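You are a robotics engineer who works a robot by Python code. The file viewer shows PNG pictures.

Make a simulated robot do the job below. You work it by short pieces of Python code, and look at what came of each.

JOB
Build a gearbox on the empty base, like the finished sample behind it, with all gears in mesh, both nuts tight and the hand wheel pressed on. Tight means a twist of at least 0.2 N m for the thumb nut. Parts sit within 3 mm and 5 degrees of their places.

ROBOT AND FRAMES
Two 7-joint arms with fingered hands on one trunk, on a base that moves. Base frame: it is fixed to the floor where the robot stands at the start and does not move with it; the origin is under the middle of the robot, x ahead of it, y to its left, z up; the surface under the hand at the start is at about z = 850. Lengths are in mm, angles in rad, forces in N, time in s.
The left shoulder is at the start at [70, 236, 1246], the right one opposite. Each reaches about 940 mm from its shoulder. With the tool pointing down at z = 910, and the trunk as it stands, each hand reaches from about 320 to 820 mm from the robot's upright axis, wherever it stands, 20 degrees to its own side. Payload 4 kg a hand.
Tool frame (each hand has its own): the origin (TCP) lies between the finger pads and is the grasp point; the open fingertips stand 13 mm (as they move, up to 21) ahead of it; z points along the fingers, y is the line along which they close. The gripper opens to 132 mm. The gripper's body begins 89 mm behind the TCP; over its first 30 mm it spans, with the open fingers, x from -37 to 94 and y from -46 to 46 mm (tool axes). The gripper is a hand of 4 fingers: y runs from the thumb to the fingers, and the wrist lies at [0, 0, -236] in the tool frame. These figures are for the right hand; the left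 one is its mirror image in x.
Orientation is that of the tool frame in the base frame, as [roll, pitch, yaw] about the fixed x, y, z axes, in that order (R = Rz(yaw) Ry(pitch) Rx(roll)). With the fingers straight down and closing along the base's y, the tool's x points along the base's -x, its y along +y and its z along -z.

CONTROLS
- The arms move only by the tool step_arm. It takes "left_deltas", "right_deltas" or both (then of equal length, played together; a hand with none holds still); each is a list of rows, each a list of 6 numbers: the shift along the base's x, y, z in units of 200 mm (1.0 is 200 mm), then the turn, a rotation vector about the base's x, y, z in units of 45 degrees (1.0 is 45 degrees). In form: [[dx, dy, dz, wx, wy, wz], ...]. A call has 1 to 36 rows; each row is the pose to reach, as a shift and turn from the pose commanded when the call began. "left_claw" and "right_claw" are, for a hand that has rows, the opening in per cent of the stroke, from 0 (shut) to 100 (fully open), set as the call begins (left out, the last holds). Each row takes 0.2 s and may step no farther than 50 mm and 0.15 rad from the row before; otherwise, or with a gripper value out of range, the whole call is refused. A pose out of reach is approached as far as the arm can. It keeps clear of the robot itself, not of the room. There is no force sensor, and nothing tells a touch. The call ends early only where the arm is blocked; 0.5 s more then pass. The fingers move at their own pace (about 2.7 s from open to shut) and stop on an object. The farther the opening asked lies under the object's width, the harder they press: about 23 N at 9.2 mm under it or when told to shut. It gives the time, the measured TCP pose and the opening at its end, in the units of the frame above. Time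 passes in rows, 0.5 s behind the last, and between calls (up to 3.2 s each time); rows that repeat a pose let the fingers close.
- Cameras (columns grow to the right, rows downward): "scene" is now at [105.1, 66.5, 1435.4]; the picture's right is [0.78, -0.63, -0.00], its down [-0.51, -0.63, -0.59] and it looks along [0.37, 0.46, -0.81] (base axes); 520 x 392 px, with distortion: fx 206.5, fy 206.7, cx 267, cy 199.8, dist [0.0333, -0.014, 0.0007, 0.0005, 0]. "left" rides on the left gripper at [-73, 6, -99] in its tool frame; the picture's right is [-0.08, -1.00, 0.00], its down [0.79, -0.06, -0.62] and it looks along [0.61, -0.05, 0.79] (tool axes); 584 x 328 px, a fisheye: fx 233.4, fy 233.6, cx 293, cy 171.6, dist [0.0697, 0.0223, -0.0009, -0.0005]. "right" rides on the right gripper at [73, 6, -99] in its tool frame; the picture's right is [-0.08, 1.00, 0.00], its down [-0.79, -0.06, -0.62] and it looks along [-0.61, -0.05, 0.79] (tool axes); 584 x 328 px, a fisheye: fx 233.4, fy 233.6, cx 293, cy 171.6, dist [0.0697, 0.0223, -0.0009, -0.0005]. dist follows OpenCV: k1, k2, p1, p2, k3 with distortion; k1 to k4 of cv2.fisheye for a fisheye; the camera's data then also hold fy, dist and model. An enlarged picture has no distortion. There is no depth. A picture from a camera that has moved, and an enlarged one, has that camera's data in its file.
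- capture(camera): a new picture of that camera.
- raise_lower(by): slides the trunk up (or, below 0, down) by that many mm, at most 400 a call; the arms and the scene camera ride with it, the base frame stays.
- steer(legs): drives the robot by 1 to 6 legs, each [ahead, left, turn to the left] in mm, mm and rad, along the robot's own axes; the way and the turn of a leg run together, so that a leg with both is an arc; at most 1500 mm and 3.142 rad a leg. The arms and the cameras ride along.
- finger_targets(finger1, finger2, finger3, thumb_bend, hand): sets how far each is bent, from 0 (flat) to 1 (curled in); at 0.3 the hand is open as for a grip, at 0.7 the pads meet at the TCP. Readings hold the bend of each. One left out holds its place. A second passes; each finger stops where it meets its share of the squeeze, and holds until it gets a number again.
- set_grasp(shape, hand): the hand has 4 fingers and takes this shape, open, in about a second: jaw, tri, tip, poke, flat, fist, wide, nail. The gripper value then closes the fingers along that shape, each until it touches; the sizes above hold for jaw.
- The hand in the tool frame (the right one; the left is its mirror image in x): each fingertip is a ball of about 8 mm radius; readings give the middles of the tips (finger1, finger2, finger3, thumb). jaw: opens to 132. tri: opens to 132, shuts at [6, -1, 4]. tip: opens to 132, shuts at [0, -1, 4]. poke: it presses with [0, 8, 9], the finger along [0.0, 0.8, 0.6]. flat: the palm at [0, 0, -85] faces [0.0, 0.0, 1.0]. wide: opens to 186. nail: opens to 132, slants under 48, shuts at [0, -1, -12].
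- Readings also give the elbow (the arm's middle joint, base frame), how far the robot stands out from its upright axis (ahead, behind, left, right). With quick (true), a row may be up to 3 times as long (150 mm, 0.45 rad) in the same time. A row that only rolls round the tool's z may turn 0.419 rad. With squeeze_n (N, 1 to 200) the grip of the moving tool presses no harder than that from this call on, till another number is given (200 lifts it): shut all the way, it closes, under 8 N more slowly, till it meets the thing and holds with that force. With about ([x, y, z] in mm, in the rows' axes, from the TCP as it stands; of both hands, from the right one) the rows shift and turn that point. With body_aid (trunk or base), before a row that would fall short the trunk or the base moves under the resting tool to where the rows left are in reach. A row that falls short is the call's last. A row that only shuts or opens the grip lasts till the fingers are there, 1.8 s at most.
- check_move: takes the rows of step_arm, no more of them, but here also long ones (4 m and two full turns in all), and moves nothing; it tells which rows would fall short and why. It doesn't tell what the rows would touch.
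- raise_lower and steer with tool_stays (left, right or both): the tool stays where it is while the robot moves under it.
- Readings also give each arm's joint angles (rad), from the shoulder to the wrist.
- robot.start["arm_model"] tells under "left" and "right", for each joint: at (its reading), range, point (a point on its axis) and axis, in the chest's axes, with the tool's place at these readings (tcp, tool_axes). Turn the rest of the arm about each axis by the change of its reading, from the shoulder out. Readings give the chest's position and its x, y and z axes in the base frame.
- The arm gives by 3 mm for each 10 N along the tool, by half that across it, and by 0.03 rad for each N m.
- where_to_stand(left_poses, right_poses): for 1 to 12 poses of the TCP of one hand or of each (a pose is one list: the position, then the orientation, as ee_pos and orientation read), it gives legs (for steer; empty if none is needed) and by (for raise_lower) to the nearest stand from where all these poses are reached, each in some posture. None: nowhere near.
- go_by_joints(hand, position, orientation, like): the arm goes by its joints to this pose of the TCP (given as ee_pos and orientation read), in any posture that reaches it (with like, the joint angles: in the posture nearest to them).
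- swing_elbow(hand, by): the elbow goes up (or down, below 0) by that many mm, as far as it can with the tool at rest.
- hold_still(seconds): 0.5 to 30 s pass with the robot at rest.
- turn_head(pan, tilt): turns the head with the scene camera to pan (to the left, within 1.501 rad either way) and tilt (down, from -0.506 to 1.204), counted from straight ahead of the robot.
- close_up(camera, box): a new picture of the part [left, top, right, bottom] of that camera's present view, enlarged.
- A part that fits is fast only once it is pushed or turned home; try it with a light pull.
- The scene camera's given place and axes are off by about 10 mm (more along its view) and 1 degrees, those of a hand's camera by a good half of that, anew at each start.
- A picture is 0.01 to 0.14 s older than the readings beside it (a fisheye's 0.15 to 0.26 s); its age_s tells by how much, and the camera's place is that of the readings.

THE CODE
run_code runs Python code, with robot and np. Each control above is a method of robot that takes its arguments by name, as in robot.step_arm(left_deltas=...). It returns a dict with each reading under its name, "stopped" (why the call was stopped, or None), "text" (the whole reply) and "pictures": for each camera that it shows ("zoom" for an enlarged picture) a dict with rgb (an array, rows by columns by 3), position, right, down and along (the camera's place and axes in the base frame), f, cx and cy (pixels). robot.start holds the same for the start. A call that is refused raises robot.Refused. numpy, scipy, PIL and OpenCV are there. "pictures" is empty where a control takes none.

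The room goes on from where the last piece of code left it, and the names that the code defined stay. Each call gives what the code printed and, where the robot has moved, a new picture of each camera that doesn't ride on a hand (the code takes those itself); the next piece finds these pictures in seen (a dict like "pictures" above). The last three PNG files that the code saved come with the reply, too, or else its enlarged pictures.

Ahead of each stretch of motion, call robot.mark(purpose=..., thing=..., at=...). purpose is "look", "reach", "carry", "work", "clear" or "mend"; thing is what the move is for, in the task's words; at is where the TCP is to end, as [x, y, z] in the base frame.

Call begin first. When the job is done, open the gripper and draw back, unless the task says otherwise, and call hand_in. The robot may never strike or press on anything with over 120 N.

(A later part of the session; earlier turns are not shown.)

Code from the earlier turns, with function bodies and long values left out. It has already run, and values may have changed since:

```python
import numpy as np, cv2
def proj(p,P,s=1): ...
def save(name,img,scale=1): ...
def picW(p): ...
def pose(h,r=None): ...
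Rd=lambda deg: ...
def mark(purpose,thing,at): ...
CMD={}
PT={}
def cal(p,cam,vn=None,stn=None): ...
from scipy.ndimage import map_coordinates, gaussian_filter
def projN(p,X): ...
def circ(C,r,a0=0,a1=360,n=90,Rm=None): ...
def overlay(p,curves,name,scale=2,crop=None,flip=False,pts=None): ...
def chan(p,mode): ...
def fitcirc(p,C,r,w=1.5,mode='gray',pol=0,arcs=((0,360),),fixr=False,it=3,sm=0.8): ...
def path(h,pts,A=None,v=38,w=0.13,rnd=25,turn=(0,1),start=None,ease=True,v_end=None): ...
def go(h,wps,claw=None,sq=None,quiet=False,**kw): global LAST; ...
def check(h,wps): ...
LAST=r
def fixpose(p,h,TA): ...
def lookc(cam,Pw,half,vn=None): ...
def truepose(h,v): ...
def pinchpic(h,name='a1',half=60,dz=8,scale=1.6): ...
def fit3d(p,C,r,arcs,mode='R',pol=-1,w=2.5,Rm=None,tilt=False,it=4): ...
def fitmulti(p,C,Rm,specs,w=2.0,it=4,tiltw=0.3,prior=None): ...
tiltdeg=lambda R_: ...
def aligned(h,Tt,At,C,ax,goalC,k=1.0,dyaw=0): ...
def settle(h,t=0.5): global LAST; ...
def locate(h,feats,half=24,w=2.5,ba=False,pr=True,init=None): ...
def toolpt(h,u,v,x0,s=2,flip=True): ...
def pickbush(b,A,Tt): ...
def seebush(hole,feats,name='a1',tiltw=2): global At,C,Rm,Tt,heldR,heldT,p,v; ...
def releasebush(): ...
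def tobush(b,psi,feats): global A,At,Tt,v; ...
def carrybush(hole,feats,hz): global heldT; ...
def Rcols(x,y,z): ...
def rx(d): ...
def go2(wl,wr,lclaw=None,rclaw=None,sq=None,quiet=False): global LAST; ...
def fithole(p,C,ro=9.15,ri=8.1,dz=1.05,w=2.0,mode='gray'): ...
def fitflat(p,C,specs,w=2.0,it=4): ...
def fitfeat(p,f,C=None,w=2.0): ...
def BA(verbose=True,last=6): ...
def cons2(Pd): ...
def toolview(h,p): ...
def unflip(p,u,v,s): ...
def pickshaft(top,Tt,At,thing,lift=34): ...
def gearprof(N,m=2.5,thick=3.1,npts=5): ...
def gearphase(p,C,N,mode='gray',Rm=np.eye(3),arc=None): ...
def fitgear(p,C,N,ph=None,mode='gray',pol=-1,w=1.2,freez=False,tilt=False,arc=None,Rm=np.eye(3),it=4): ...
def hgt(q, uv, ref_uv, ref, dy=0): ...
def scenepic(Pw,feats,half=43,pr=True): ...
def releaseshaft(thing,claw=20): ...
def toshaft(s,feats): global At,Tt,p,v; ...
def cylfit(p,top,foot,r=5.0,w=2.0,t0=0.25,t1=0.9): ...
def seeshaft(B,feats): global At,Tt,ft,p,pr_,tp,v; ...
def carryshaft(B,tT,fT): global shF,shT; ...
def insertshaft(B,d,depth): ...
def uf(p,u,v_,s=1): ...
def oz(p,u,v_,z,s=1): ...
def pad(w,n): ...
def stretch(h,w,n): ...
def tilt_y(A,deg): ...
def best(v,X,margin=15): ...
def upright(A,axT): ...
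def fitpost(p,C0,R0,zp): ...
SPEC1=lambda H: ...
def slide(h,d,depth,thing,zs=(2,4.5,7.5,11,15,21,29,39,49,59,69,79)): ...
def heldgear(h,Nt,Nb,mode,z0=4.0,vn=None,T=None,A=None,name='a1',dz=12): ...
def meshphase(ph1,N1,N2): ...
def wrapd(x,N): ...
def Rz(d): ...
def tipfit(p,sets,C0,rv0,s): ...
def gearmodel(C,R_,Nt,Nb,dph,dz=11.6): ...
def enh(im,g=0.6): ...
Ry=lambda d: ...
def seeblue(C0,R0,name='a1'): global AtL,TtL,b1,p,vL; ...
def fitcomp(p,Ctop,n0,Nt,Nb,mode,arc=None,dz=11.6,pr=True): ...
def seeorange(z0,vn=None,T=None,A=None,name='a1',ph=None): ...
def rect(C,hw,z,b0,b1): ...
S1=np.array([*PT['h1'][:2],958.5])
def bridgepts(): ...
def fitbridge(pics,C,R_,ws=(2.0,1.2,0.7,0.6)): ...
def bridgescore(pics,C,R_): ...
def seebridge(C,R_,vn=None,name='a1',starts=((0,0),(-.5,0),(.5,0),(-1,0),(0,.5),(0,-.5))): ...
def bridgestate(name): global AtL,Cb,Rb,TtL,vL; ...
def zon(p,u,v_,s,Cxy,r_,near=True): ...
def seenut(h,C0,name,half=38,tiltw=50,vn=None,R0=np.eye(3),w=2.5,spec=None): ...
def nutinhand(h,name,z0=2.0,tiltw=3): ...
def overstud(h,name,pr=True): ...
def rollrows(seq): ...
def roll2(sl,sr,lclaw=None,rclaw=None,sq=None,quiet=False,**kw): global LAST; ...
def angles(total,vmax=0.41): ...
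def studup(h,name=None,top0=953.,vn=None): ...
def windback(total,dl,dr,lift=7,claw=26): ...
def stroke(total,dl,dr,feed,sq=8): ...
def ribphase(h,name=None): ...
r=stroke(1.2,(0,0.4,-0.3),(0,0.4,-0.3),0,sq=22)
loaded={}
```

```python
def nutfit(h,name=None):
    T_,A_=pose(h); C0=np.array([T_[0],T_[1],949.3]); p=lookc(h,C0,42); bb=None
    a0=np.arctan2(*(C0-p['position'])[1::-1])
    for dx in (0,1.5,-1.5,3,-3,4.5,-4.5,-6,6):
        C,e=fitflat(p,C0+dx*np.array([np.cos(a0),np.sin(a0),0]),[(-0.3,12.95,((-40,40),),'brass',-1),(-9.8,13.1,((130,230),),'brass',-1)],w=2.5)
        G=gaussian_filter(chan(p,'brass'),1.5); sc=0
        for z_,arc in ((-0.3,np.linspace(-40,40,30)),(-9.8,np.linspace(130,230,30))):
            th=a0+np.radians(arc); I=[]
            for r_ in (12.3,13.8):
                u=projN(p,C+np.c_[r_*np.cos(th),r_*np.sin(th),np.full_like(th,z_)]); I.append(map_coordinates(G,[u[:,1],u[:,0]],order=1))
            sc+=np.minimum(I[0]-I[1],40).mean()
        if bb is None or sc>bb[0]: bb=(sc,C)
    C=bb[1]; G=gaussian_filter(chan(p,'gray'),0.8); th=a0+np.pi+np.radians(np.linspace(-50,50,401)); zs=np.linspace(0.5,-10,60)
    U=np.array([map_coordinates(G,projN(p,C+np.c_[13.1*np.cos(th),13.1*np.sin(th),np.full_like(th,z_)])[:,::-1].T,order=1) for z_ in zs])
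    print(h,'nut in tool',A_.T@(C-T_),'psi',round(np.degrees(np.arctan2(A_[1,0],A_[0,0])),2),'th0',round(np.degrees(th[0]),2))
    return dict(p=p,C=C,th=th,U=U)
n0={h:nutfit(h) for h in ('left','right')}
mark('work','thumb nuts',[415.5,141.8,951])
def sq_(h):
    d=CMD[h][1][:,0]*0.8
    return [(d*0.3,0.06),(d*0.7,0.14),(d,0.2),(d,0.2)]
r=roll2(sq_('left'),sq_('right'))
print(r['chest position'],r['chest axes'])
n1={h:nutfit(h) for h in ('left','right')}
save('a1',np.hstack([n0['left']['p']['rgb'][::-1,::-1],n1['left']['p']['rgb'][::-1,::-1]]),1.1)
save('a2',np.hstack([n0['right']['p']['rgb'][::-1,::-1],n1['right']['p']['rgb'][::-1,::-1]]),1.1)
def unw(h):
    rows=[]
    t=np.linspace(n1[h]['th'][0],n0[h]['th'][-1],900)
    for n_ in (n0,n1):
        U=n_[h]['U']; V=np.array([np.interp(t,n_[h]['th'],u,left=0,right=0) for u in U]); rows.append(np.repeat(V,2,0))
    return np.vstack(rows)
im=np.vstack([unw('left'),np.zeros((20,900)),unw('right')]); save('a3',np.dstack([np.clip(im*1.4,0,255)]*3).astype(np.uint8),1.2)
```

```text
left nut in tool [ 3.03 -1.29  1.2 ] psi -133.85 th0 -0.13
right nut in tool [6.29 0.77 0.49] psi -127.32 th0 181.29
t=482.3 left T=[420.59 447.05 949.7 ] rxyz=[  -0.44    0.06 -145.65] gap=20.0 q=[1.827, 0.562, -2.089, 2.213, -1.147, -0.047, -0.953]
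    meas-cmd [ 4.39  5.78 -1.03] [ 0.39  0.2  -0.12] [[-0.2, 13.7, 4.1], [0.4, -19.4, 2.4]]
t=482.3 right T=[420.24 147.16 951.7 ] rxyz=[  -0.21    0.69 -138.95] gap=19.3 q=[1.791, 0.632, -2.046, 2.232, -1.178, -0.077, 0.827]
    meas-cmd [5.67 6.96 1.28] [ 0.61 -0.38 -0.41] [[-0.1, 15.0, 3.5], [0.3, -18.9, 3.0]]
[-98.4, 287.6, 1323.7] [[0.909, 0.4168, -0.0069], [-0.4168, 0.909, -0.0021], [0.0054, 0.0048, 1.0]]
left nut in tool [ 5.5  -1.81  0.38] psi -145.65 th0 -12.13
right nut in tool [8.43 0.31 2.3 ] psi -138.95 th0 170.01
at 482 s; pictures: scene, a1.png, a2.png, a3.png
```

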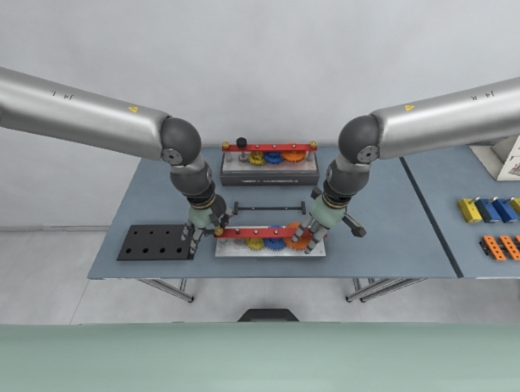

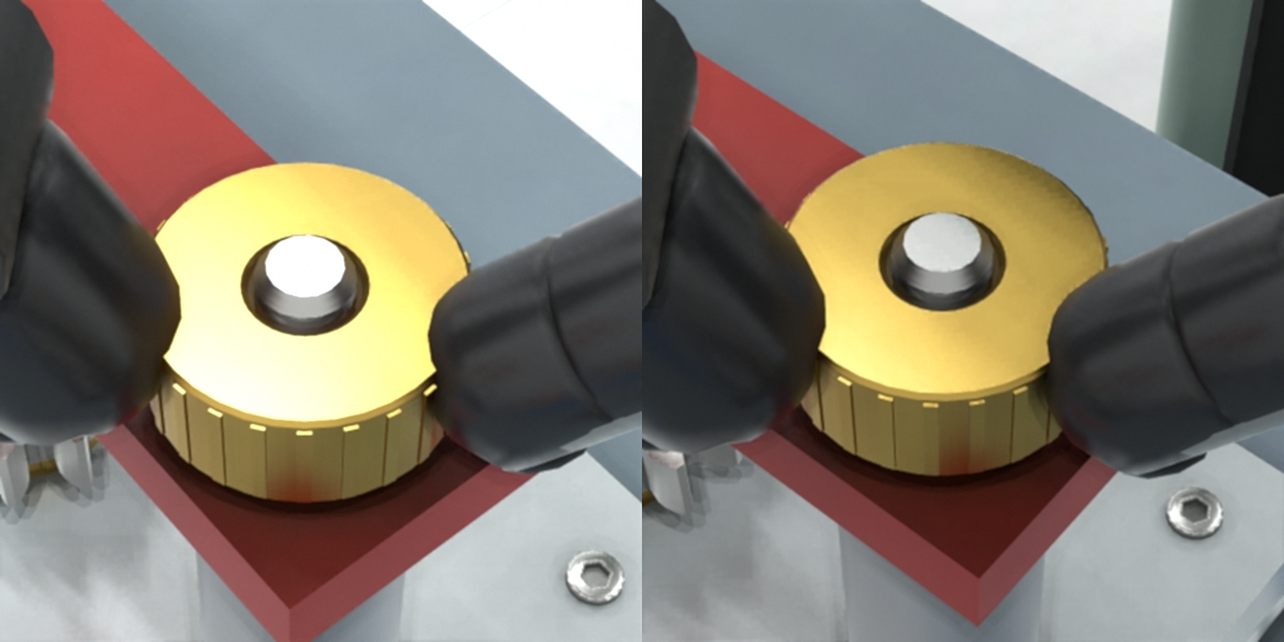

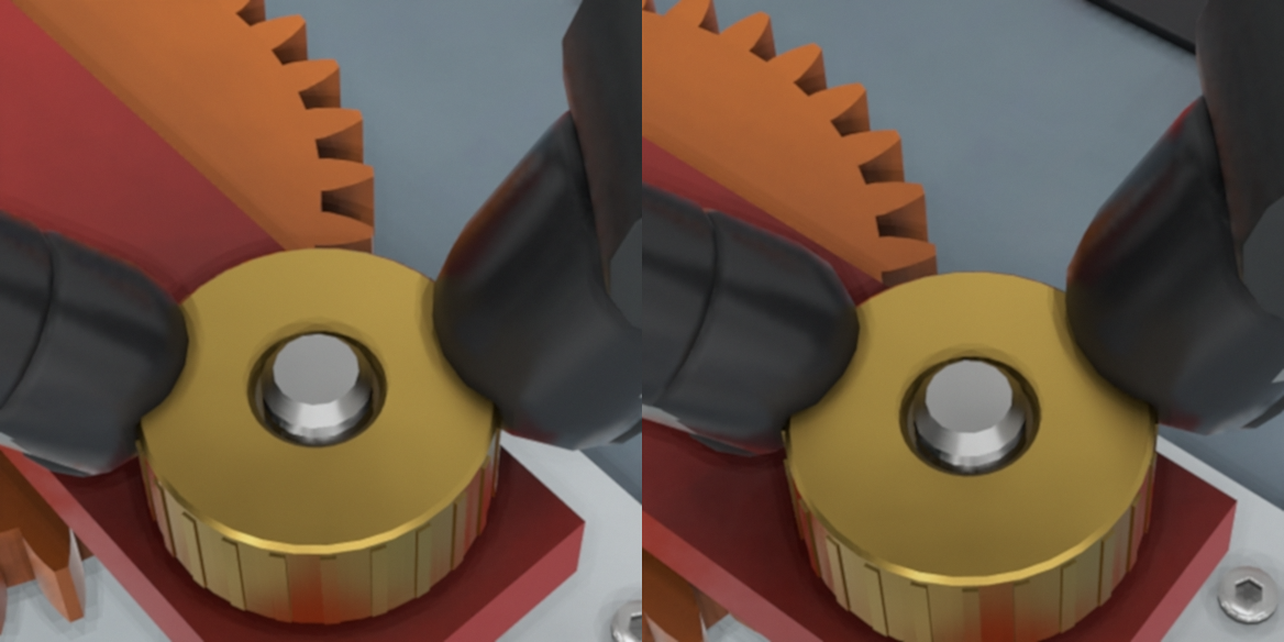

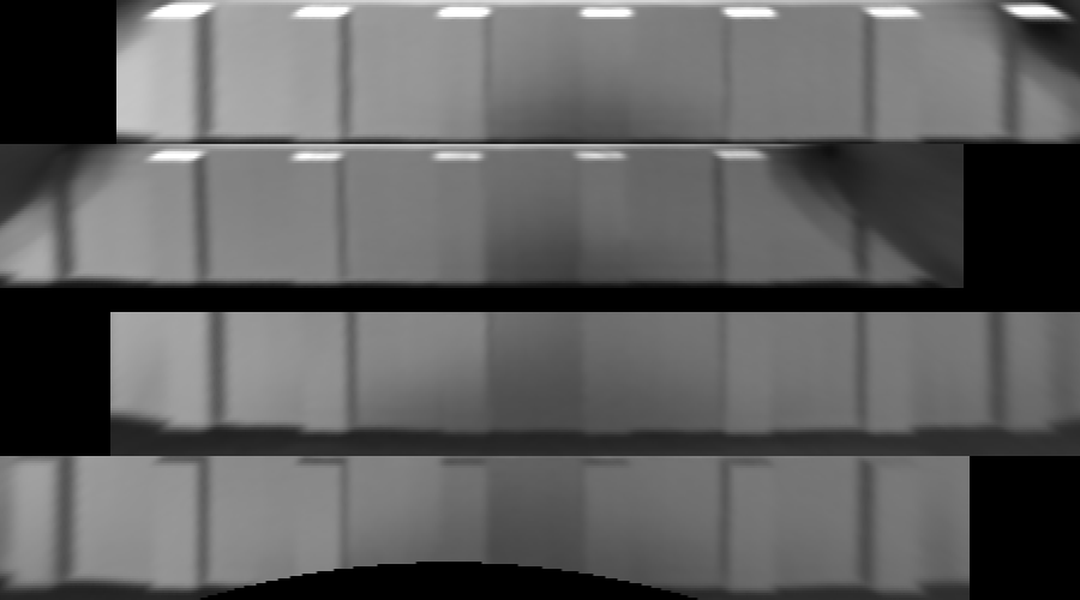

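```python
print(PT['wheel'],S1,[ (k,PT[k]) for k in ('cFL','cBL','cFR','cBR')])
pw=lookc('right',np.array([575.1,31.5,861.]),28); save('a1',enh(pw['rgb'][::-1,::-1]) if False else np.clip(pw['rgb'][::-1,::-1].astype(float)*2.2,0,255).astype(np.uint8),1.4)
ps=lookc('left',np.array([415.5,386.75,948.]),28); save('a2',ps['rgb'][::-1,::-1],1.4)
pq=lookc('scene',np.array([710,386,1005.]),44); save('a3',pq['rgb'],1.6)
```

```text
[575.1  31.5 868. ] [415.47 386.75 958.5 ] [('cFL', array([365.25, 461.88, 869.62])), ('cBL', array([465.46, 461.92, 869.68])), ('cFR', array([365.43, 121.53, 869.66])), ('cBR', array([465.54, 121.68, 869.65]))]
at 482 s; pictures: a1.png, a2.png, a3.png
```

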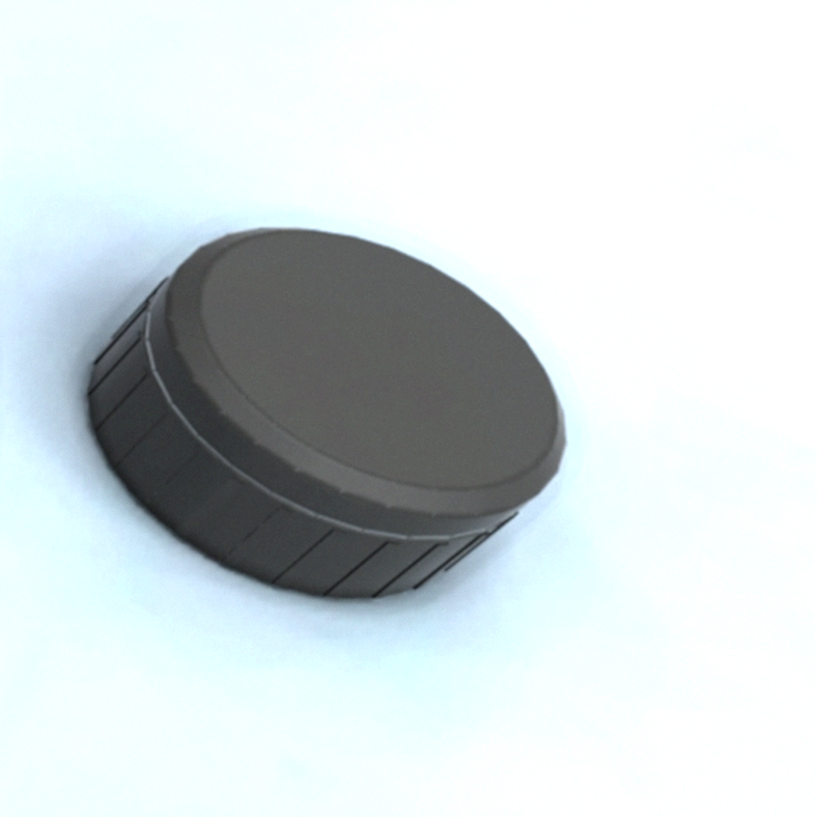

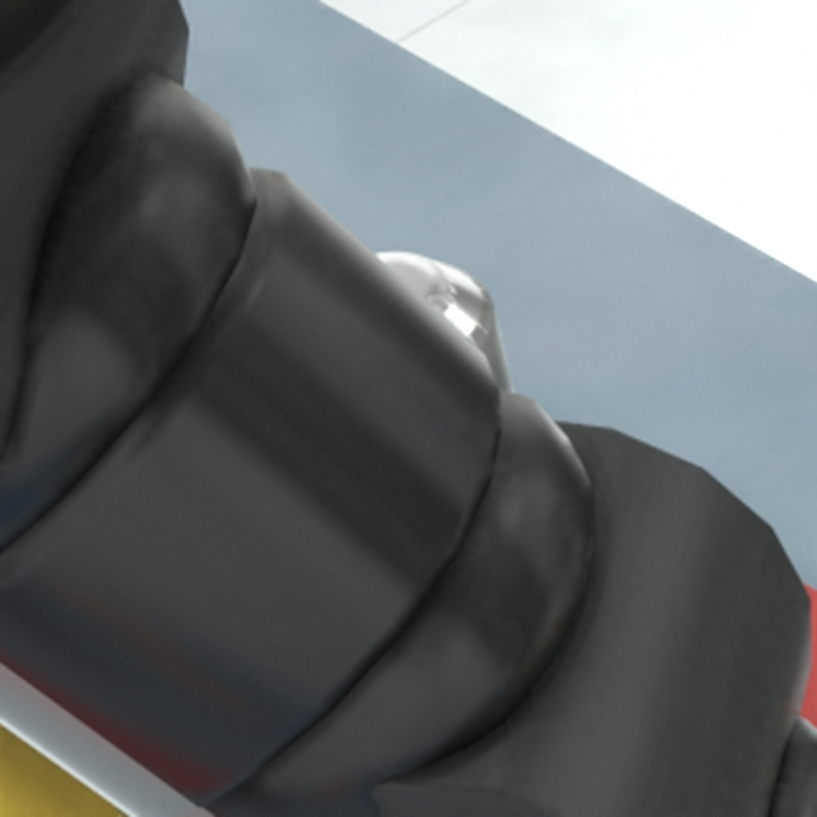

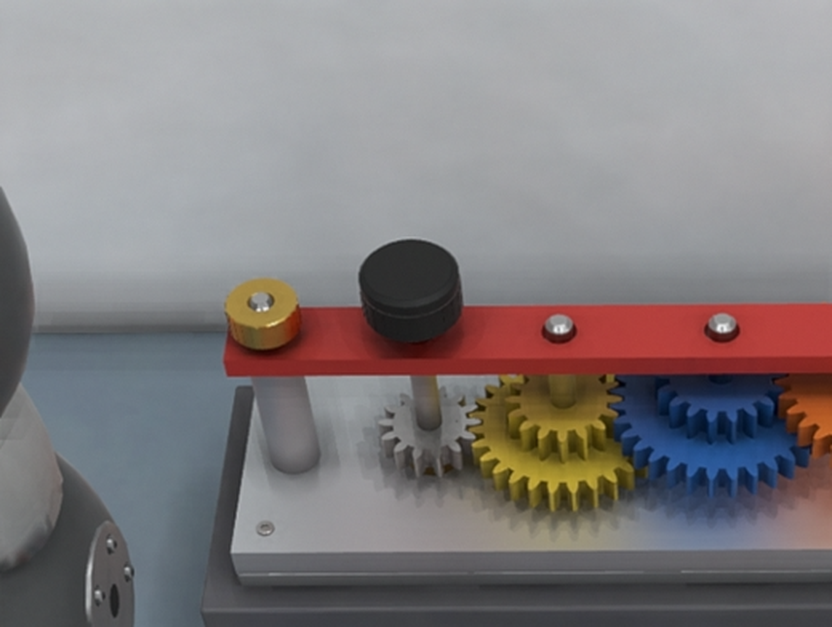

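```python
def rel(h,pts,A,turn):
    T0,A0=CMD[h]; pre=[(T0+[0,0,z],A0) for z in (0.4,2,6)]
    return pre+path(h,pts,A,v=36,turn=turn,start=pre[-1])
Tl,Tr=CMD['left'][0],CMD['right'][0]
wl=rel('left',[Tl+[0,0,40],(405,550,1010)],Rd(-90),(0.25,1))
wr=rel('right',[Tr+[0,0,38],(505,78,985),(576,29.8,935),(576,29.8,897)],Rd(-90),(0.12,0.85))
wr+= [wr[-1]]
print(len(wl),len(wr)); print(check('left',wl)); print(check('right',wr))
mark('reach','hand wheel',[575.1,31.5,868])
r=go2(wl,wr,lclaw=36,rclaw=38)
print(r['right_fingertips'],r['right_finger_gap'])
pinchpic('right','a1',half=70,dz=-25)
ps=lookc('left',np.array([415.5,410,948.]),40); save('a2',ps['rgb'][::-1,::-1],1.4)
```

```text
13 15
every row is in reach
left fingertips at the last pose, as now bent (base frame): [[45.0, 652.0, 1011.0], [123.0, 662.0, 1006.0], [71.0, 613.0, 1009.0], [153.0, 676.0, 1007.0]]
every row is in reach
right fingertips at the last pose, as now bent (base frame): [[449.0, 215.0, 894.0], [496.0, 262.0, 894.0], [426.0, 255.0, 895.0], [526.0, 276.0, 895.0]]
t=487.1 left T=[ 403.98  550.23 1009.4 ] rxyz=[ -0.26  -0.34 -90.13] gap=47.8 q=[1.991, 0.962, -2.098, 2.353, -1.274, 0.051, -0.237]
t=487.1 right T=[578.45  30.69 896.9 ] rxyz=[  0.15   0.23 -89.85] gap=50.7 q=[1.703, 0.661, -2.173, 1.574, -1.044, 0.101, -0.667]
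    meas-cmd [-1.02  0.23 -0.6 ] [ 2.45  0.89 -0.1 ]
[[23.0, 102.9, -12.1], [-0.1, 33.4, 5.4], [-22.9, 103.1, -11.8], [0.5, -34.4, 4.2]] 50.7
at 487 s; pictures: scene, a1.png, a2.png
```

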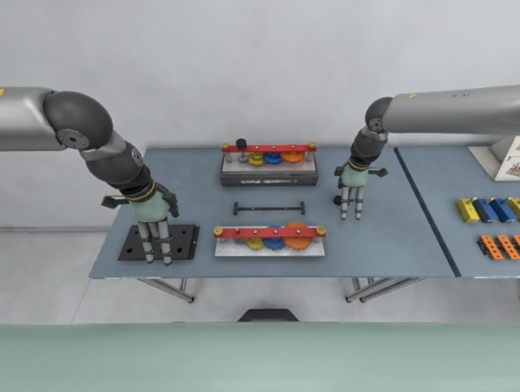

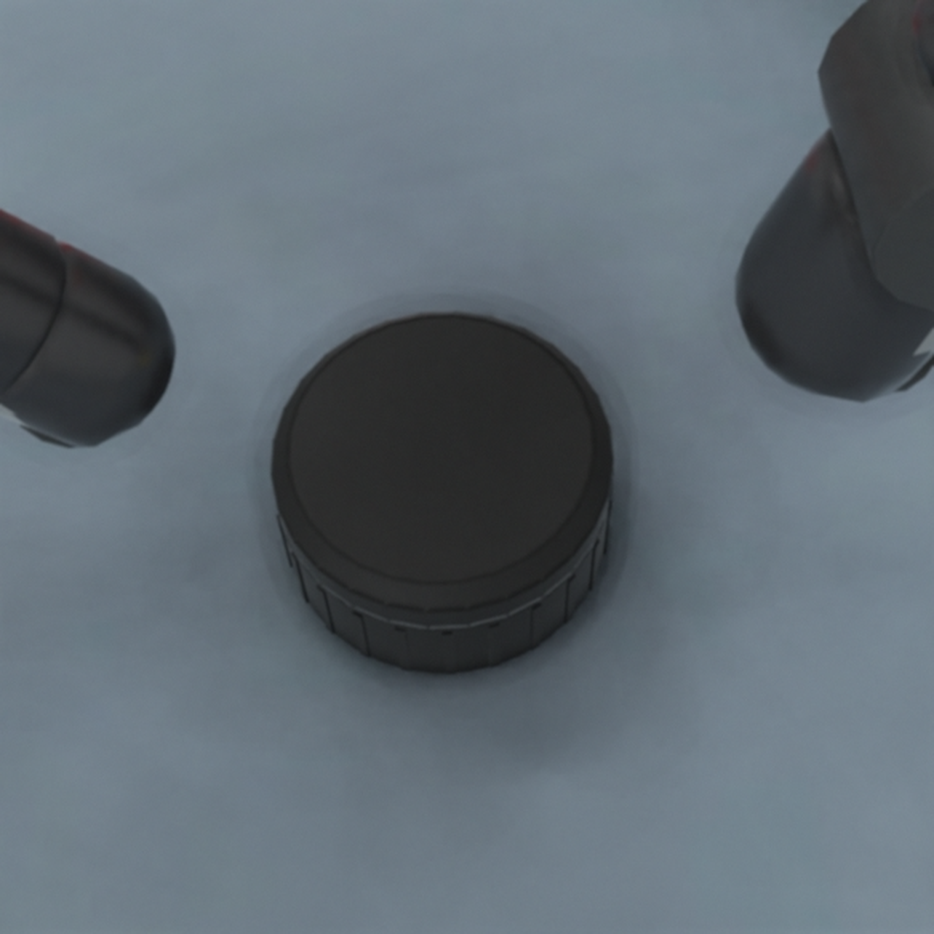

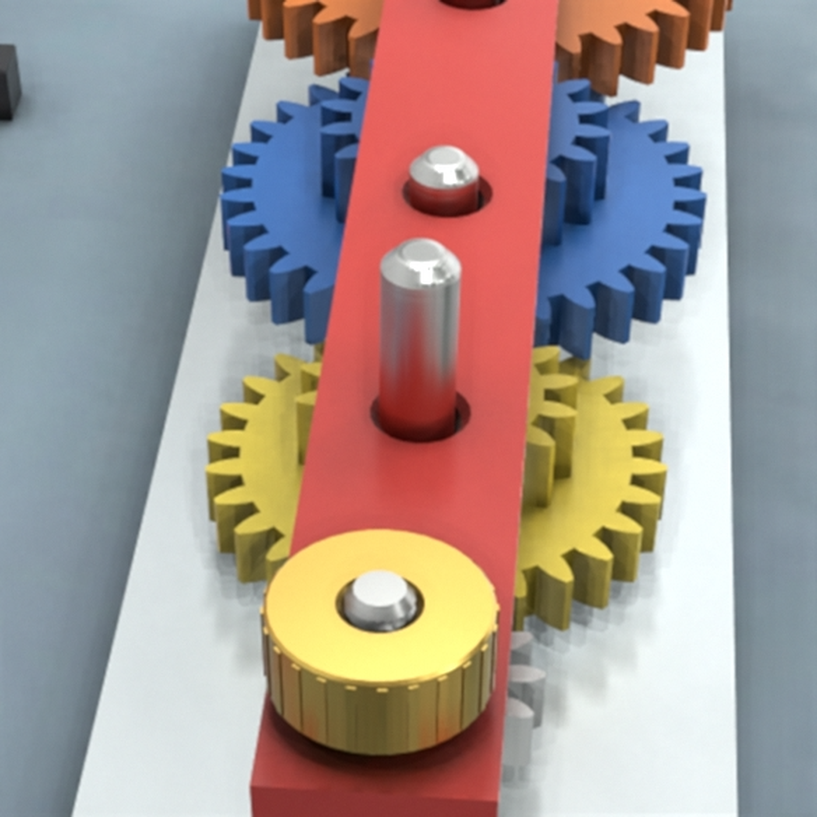

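```python
for h in ('left','right'):
    p0=cal(fixpose(picW(robot.capture(camera=h)['pictures'][h]),h,pose(h)),h)
    print(h,{k:np.round(proj(p0,PT[k])) for k in ('cFL','cBL','cFR','cBR')})
    save('a1' if h=='left' else 'a2',p0['rgb'][::-1,::-1],2)
p=lookc('right',np.array([575.1,31.5,862.]),40)
d=np.array([575.1,31.5,862.])-p['position']; a0=np.degrees(np.arctan2(d[1],d[0]))
Cb,rb,e,E=fitcirc(p,[575.1,31.5,851.],17.5,w=3,pol=1,arcs=((a0+115,a0+245),)); print('bottom',Cb,rb,e)
Cw,rw,e,E=fitcirc(p,[575.1,31.5,866.],17.5,w=3,pol=1,arcs=((a0-90,a0+90),)); print('rim',Cw,rw,e)
Ct,rt,e,E=fitcirc(p,[Cw[0],Cw[1],868.],15.4,w=1.0,pol=0,arcs=((a0+60,a0+300),)); print('top',Ct,rt,e)
q=dict(p); q['rgb']=np.clip(p['rgb']*2.,0,255).astype(np.uint8)
overlay(q,[circ(Cb,rb),circ(Cw,rw),circ(Ct,rt)],'a3',1.5,flip=True)
print([k for k in PT.keys()])
```

```text
left {'cFL': array([256., 156.]), 'cBL': array([335., 161.]), 'cFR': array([261., 279.]), 'cBR': array([304., 282.])}
right {'cFL': array([413., 318.]), 'cBL': array([367., 325.]), 'cFR': array([505., 206.]), 'cBR': array([425., 217.])}
bottom [575.58  33.96 851.  ] 17.93228451481733 0.06249509944177234
rim [575.52  33.98 866.  ] 17.68312757681903 0.03569189221163782
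top [575.48  34.04 868.  ] 15.443221185318272 0.042586419876293746
['BL', 'BR', 'FL', 'FR', 'RS', 'b1', 'b2', 'b3', 'b4', 'blue', 'h1', 'h2', 'h3', 'h4', 'orange', 'r1', 'r2', 'r3', 'r4', 'r5', 'r6', 's1', 's2', 's3', 's4', 'yel', 'cFL', 'cBL', 'cFR', 'cBR', 'b4x', 'B1', 'B2', 'B3', 'B4', 'sp1', 'sp2', 'postA', 'postB', 'nutA', 'stL', 'stR', 'nutB', 'wheel']
at 487 s; pictures: a1.png, a2.png, a3.png
```

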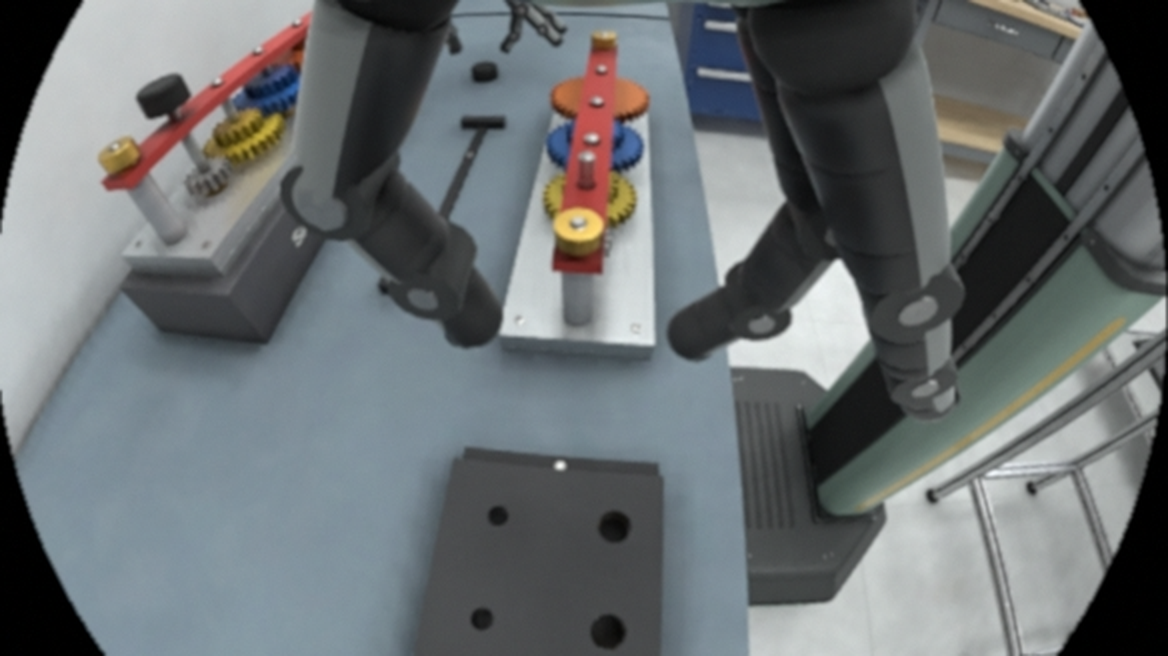

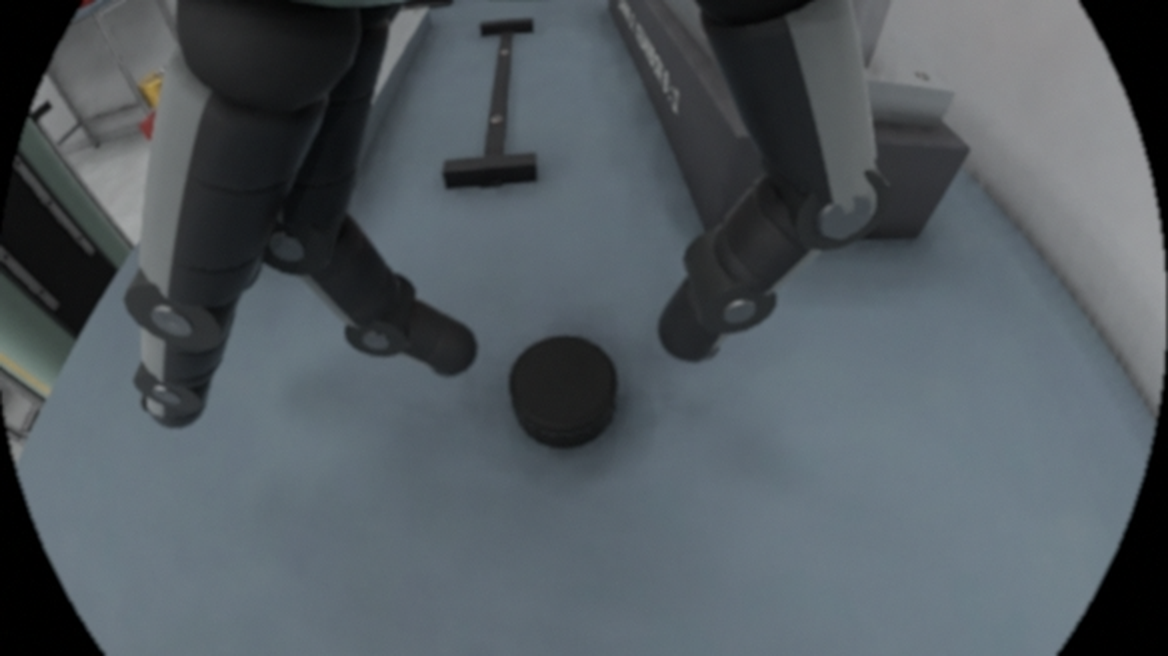

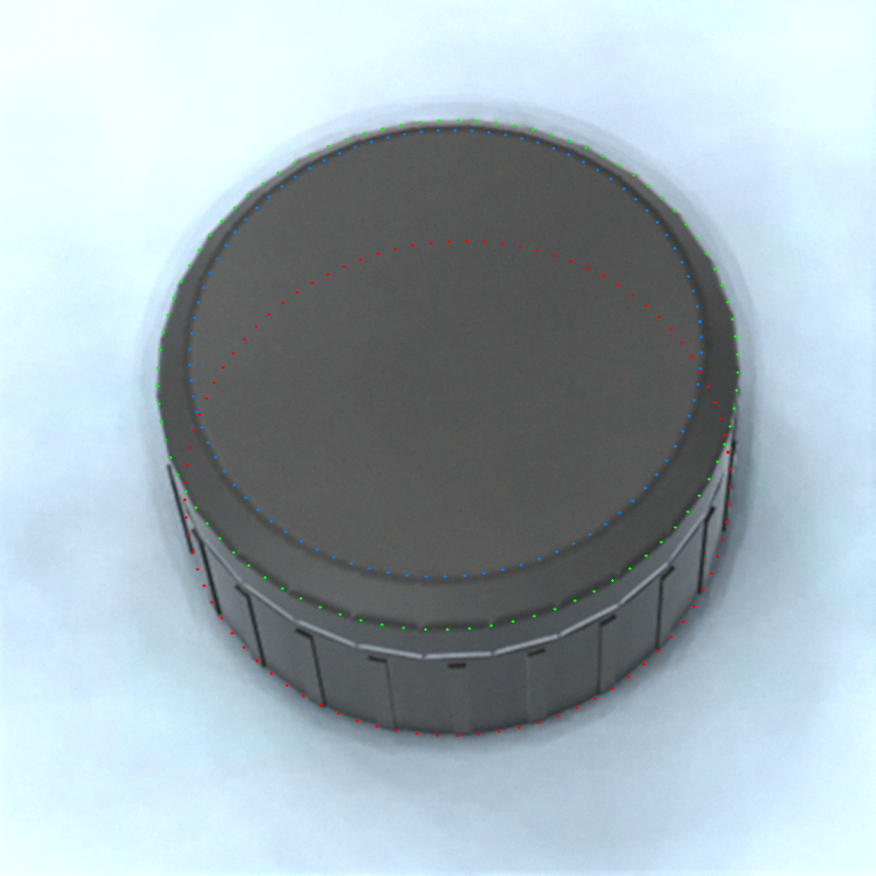

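```python
g=np.array([576-2.8,29.8+3.7,867.3])
mark('reach','hand wheel',[575.1,31.5,868])
w=path('right',[(g[0],g[1],884),g],Rd(-90),v=16,rnd=6); w+=[w[-1]]
r=go('right',w)
def wheelfit(h,C0,name=None,vn=None,half=48,pr=True,w=3):
    """upright wheel: top centre, with the distance from its size"""
    C0=np.array(C0,float); p=lookc(h,C0-[0,0,5],half,vn); d=C0-p['position']; a0=np.degrees(np.arctan2(d[1],d[0]))
    Cw,rw,e1,E=fitcirc(p,C0-[0,0,2],17.7,w=w,pol=1,arcs=((a0-55,a0+55),),fixr=True)
    Ct,rt,e2,E=fitcirc(p,Cw+[0,0,2],15.45,w=1.0,pol=0,arcs=((a0+60,a0+300),))
    Cb,rb,e3,E=fitcirc(p,Ct-[0,0,17],17.93,w=2,pol=1,arcs=((a0+125,a0+235),),fixr=True)
    if pr: print('rim',Cw,round(e1,3),'top',Ct,round(rt,2),round(e2,3),'bottom',Cb,round(e3,3))
    if name:
        q=dict(p); q['rgb']=np.clip(p['rgb']*1.8,0,255).astype(np.uint8); overlay(q,[circ(Cb,rb),circ(Cw,rw),circ(Ct,rt)],name,1.5,flip=True)
    return Ct,rt,Cb,p
T_,A_=pose('right'); Ct,rt,Cb,p=wheelfit('right',[T_[0],T_[1],868],'a1'); print('wheel-TCP',Ct-T_)
ps=lookc('left',np.array([575,31.5,865.]),28); save('a2',ps['rgb'][::-1,::-1],1.4)
```

```text
t=488.2 right T=[574.45  33.96 867.5 ] rxyz=[  0.15   0.23 -89.85] gap=50.7 q=[1.641, 0.641, -2.178, 1.541, -1.002, 0.07, -0.67]
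    meas-cmd [1.25 0.46 0.2 ] [ 0.23 -0.15  0.15]
rim [574.97  32.36 866.  ] 0.056 top [574.93  32.9  868.  ] 15.27 0.049 bottom [575.01  33.13 851.  ] 0.058
wheel-TCP [ 0.48 -1.06  0.5 ]
at 488 s; pictures: scene, a1.png, a2.png
```

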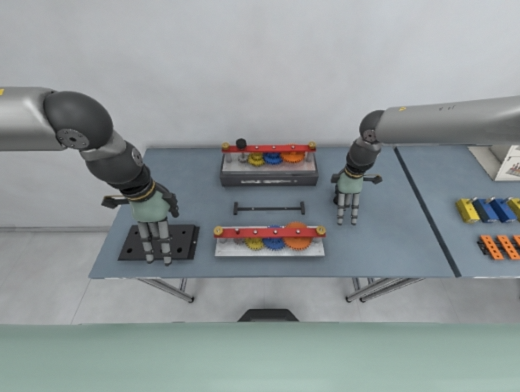

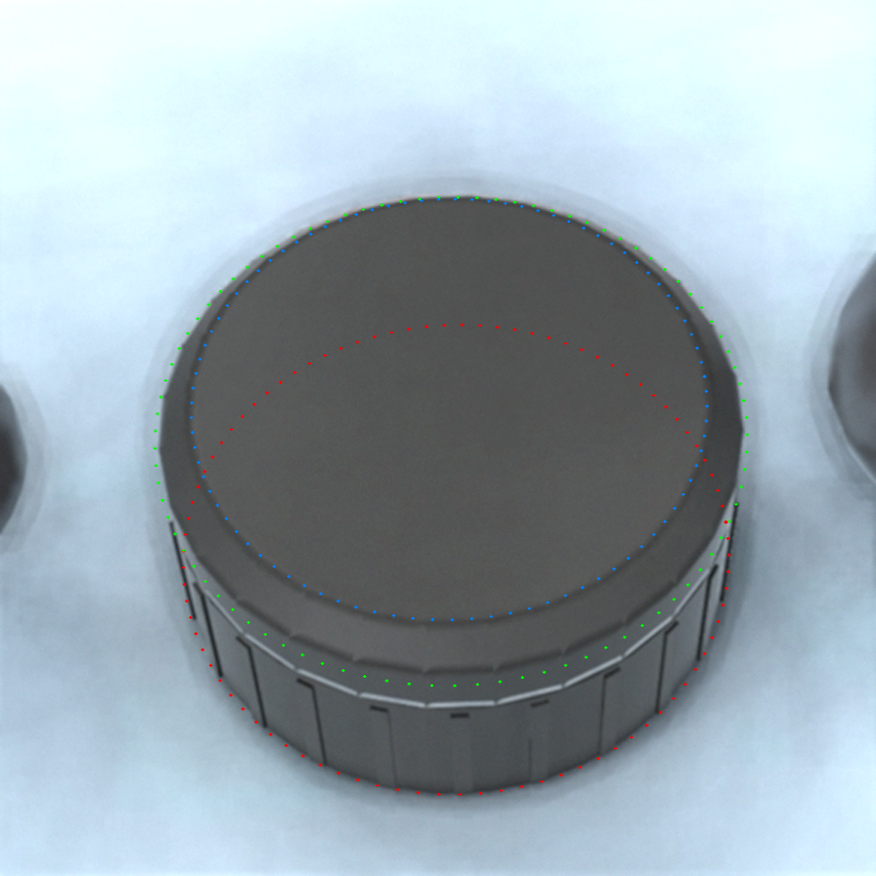

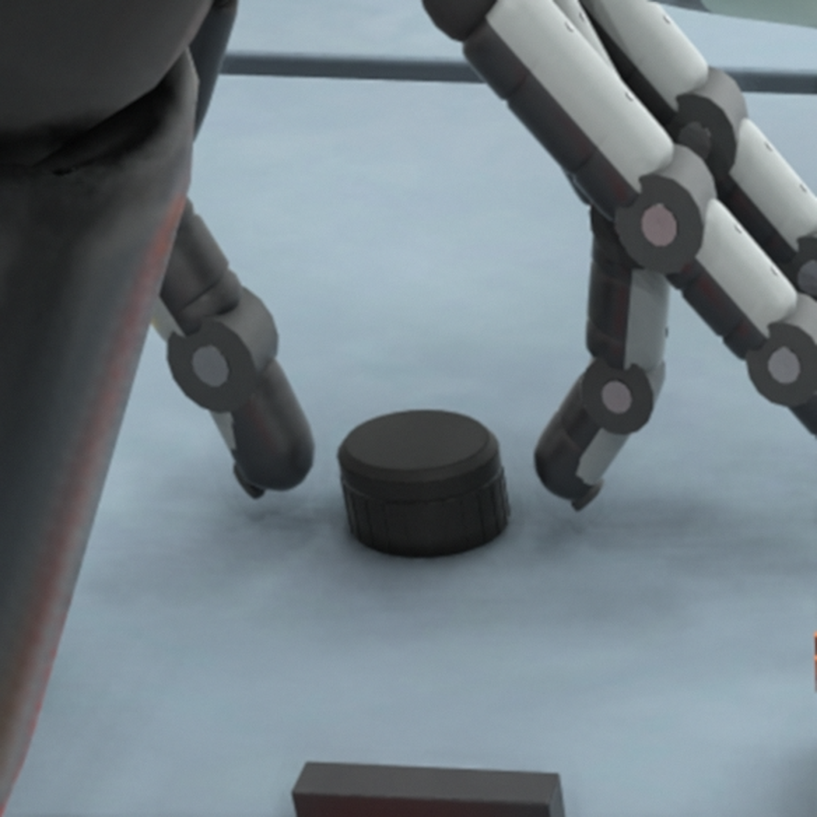

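```python
g=CMD['right'][0]+[0.4,0.7,-2.6]; A_=CMD['right'][1]
mark('reach','hand wheel',[575.1,31.5,867])
r=go('right',[(g,A_)]*5,claw=0,sq=14)
print(r['right_fingertips'],r['right_finger_gap'])
T_,A_=pose('right'); Ct,rt,Cb,p=wheelfit('right',[T_[0],T_[1],868],'a1',w=2); print('wheel-TCP',Ct-T_)
ps=lookc('left',np.array([575,31.5,865.]),28); save('a2',ps['rgb'][::-1,::-1],1.4)
```

```text
t=489.7 right T=[574.19  35.07 867.1 ] rxyz=[  0.15   0.23 -89.85] gap=33.1 q=[1.637, 0.639, -2.178, 1.538, -0.998, 0.068, -0.67]
    meas-cmd [0.59 0.87 2.4 ] [ 0.23 -0.15  0.15]
[[23.3, 96.7, -6.8], [0.5, 23.8, 4.4], [-22.6, 98.1, -8.4], [-0.7, -23.5, 2.6]] 33.1
rim [572.46  35.82 866.  ] 0.078 top [572.6   35.58 868.  ] 15.81 0.071 bottom [572.75  34.93 851.  ] 0.096
wheel-TCP [-1.59  0.51  0.9 ]
at 490 s; pictures: scene, a1.png, a2.png
```

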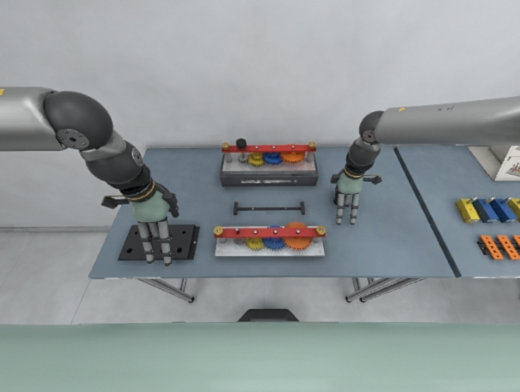

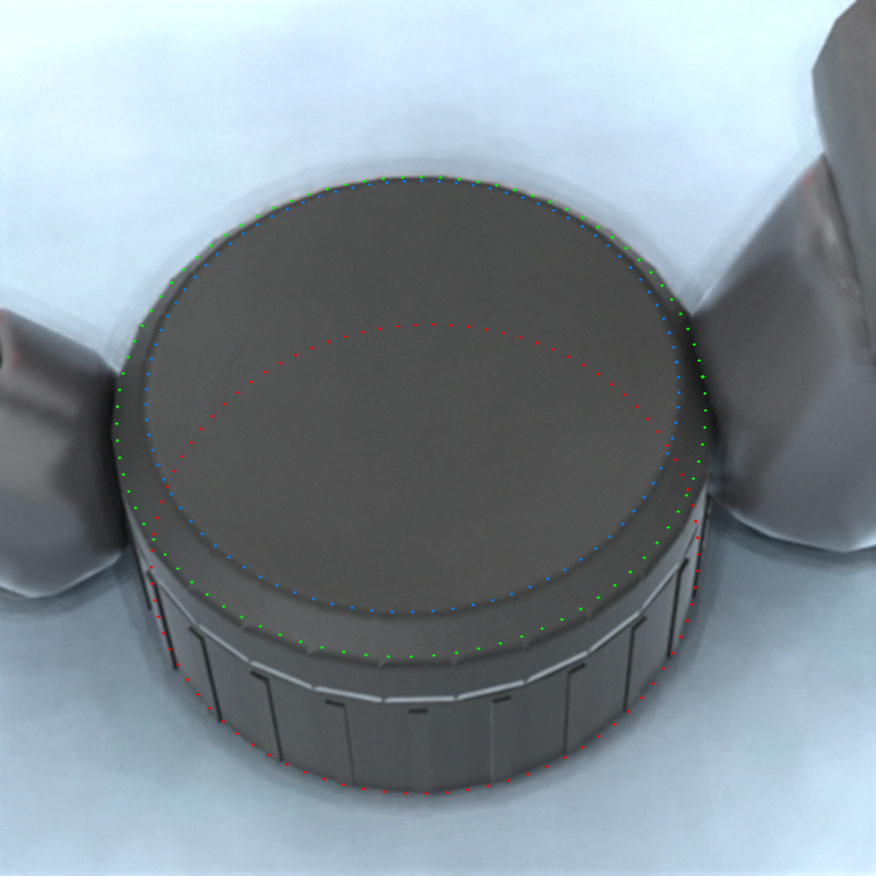

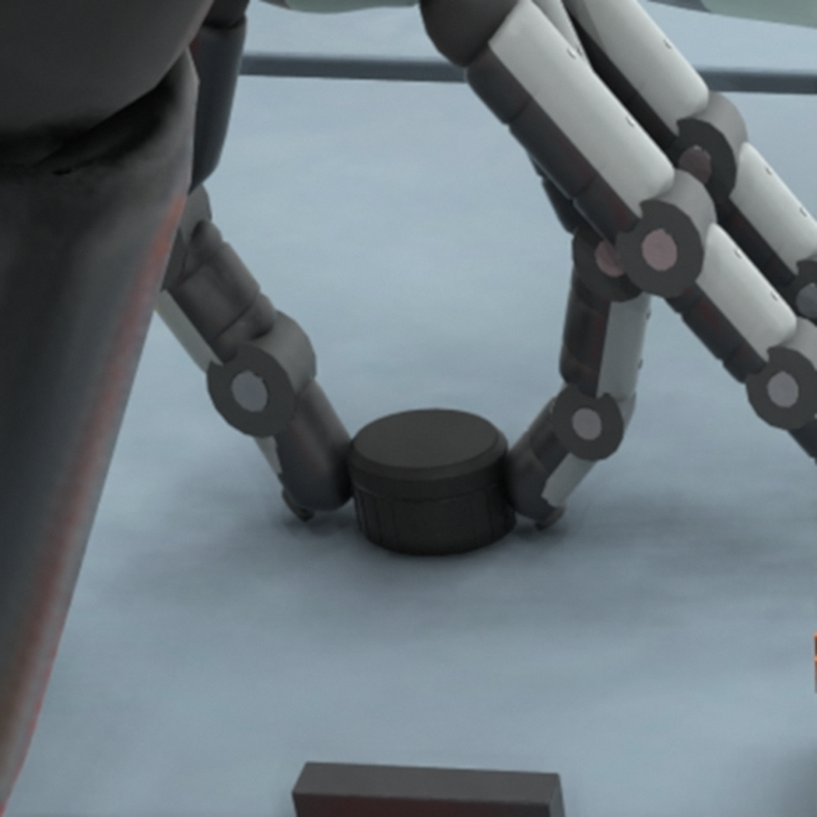

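```python
T0=CMD['right'][0]
g=np.array([417.2,385.5,992.])
mark('carry','hand wheel',[415.5,386.75,964])
w=path('right',[T0+[0,0,45],(540,110,1002),(440,340,1002),g],Rd(-90),v=38,rnd=45); w+=[w[-1]]*2
print(len(w),check('right',w))
r=go('right',w)
print(r['right_fingertips'],r['right_finger_gap'])
T_,A_=pose('right'); Ct,rt,Cb,p=wheelfit('right',T_+[-1.6,0.5,0.9],'a1',w=2); print('wheel-TCP',Ct-T_)
ps=lookc('left',np.array([415.5,386.75,965.]),40); save('a2',ps['rgb'][::-1,::-1],1.4)
save('a3',robot.capture(camera='right')['pictures']['right']['rgb'][::-1,::-1],2)
```

```text
17 every row is in reach
right fingertips at the last pose, as now bent (base frame): [[138.0, 464.0, 1000.0], [196.0, 515.0, 989.0], [118.0, 505.0, 1001.0], [238.0, 535.0, 990.0]]
t=493.9 right T=[416.57 386.38 992.3 ] rxyz=[  0.15   0.23 -89.85] gap=32.3 q=[1.808, -0.061, -1.866, 1.799, -1.215, 0.155, 0.281]
    meas-cmd [-0.63  0.88  0.3 ] [ 0.23 -0.15  0.15]
[[23.3, 78.2, 4.3], [0.5, 23.8, 4.4], [-23.4, 83.0, 1.9], [-0.7, -23.5, 2.6]] 32.3
rim [414.66 388.12 991.2 ] 0.054 top [415.44 387.34 993.2 ] 16.19 0.093 bottom [414.96 386.7  976.2 ] 0.035
wheel-TCP [-1.13  0.96  0.9 ]
at 494 s; pictures: scene, a1.png, a2.png, a3.png
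```

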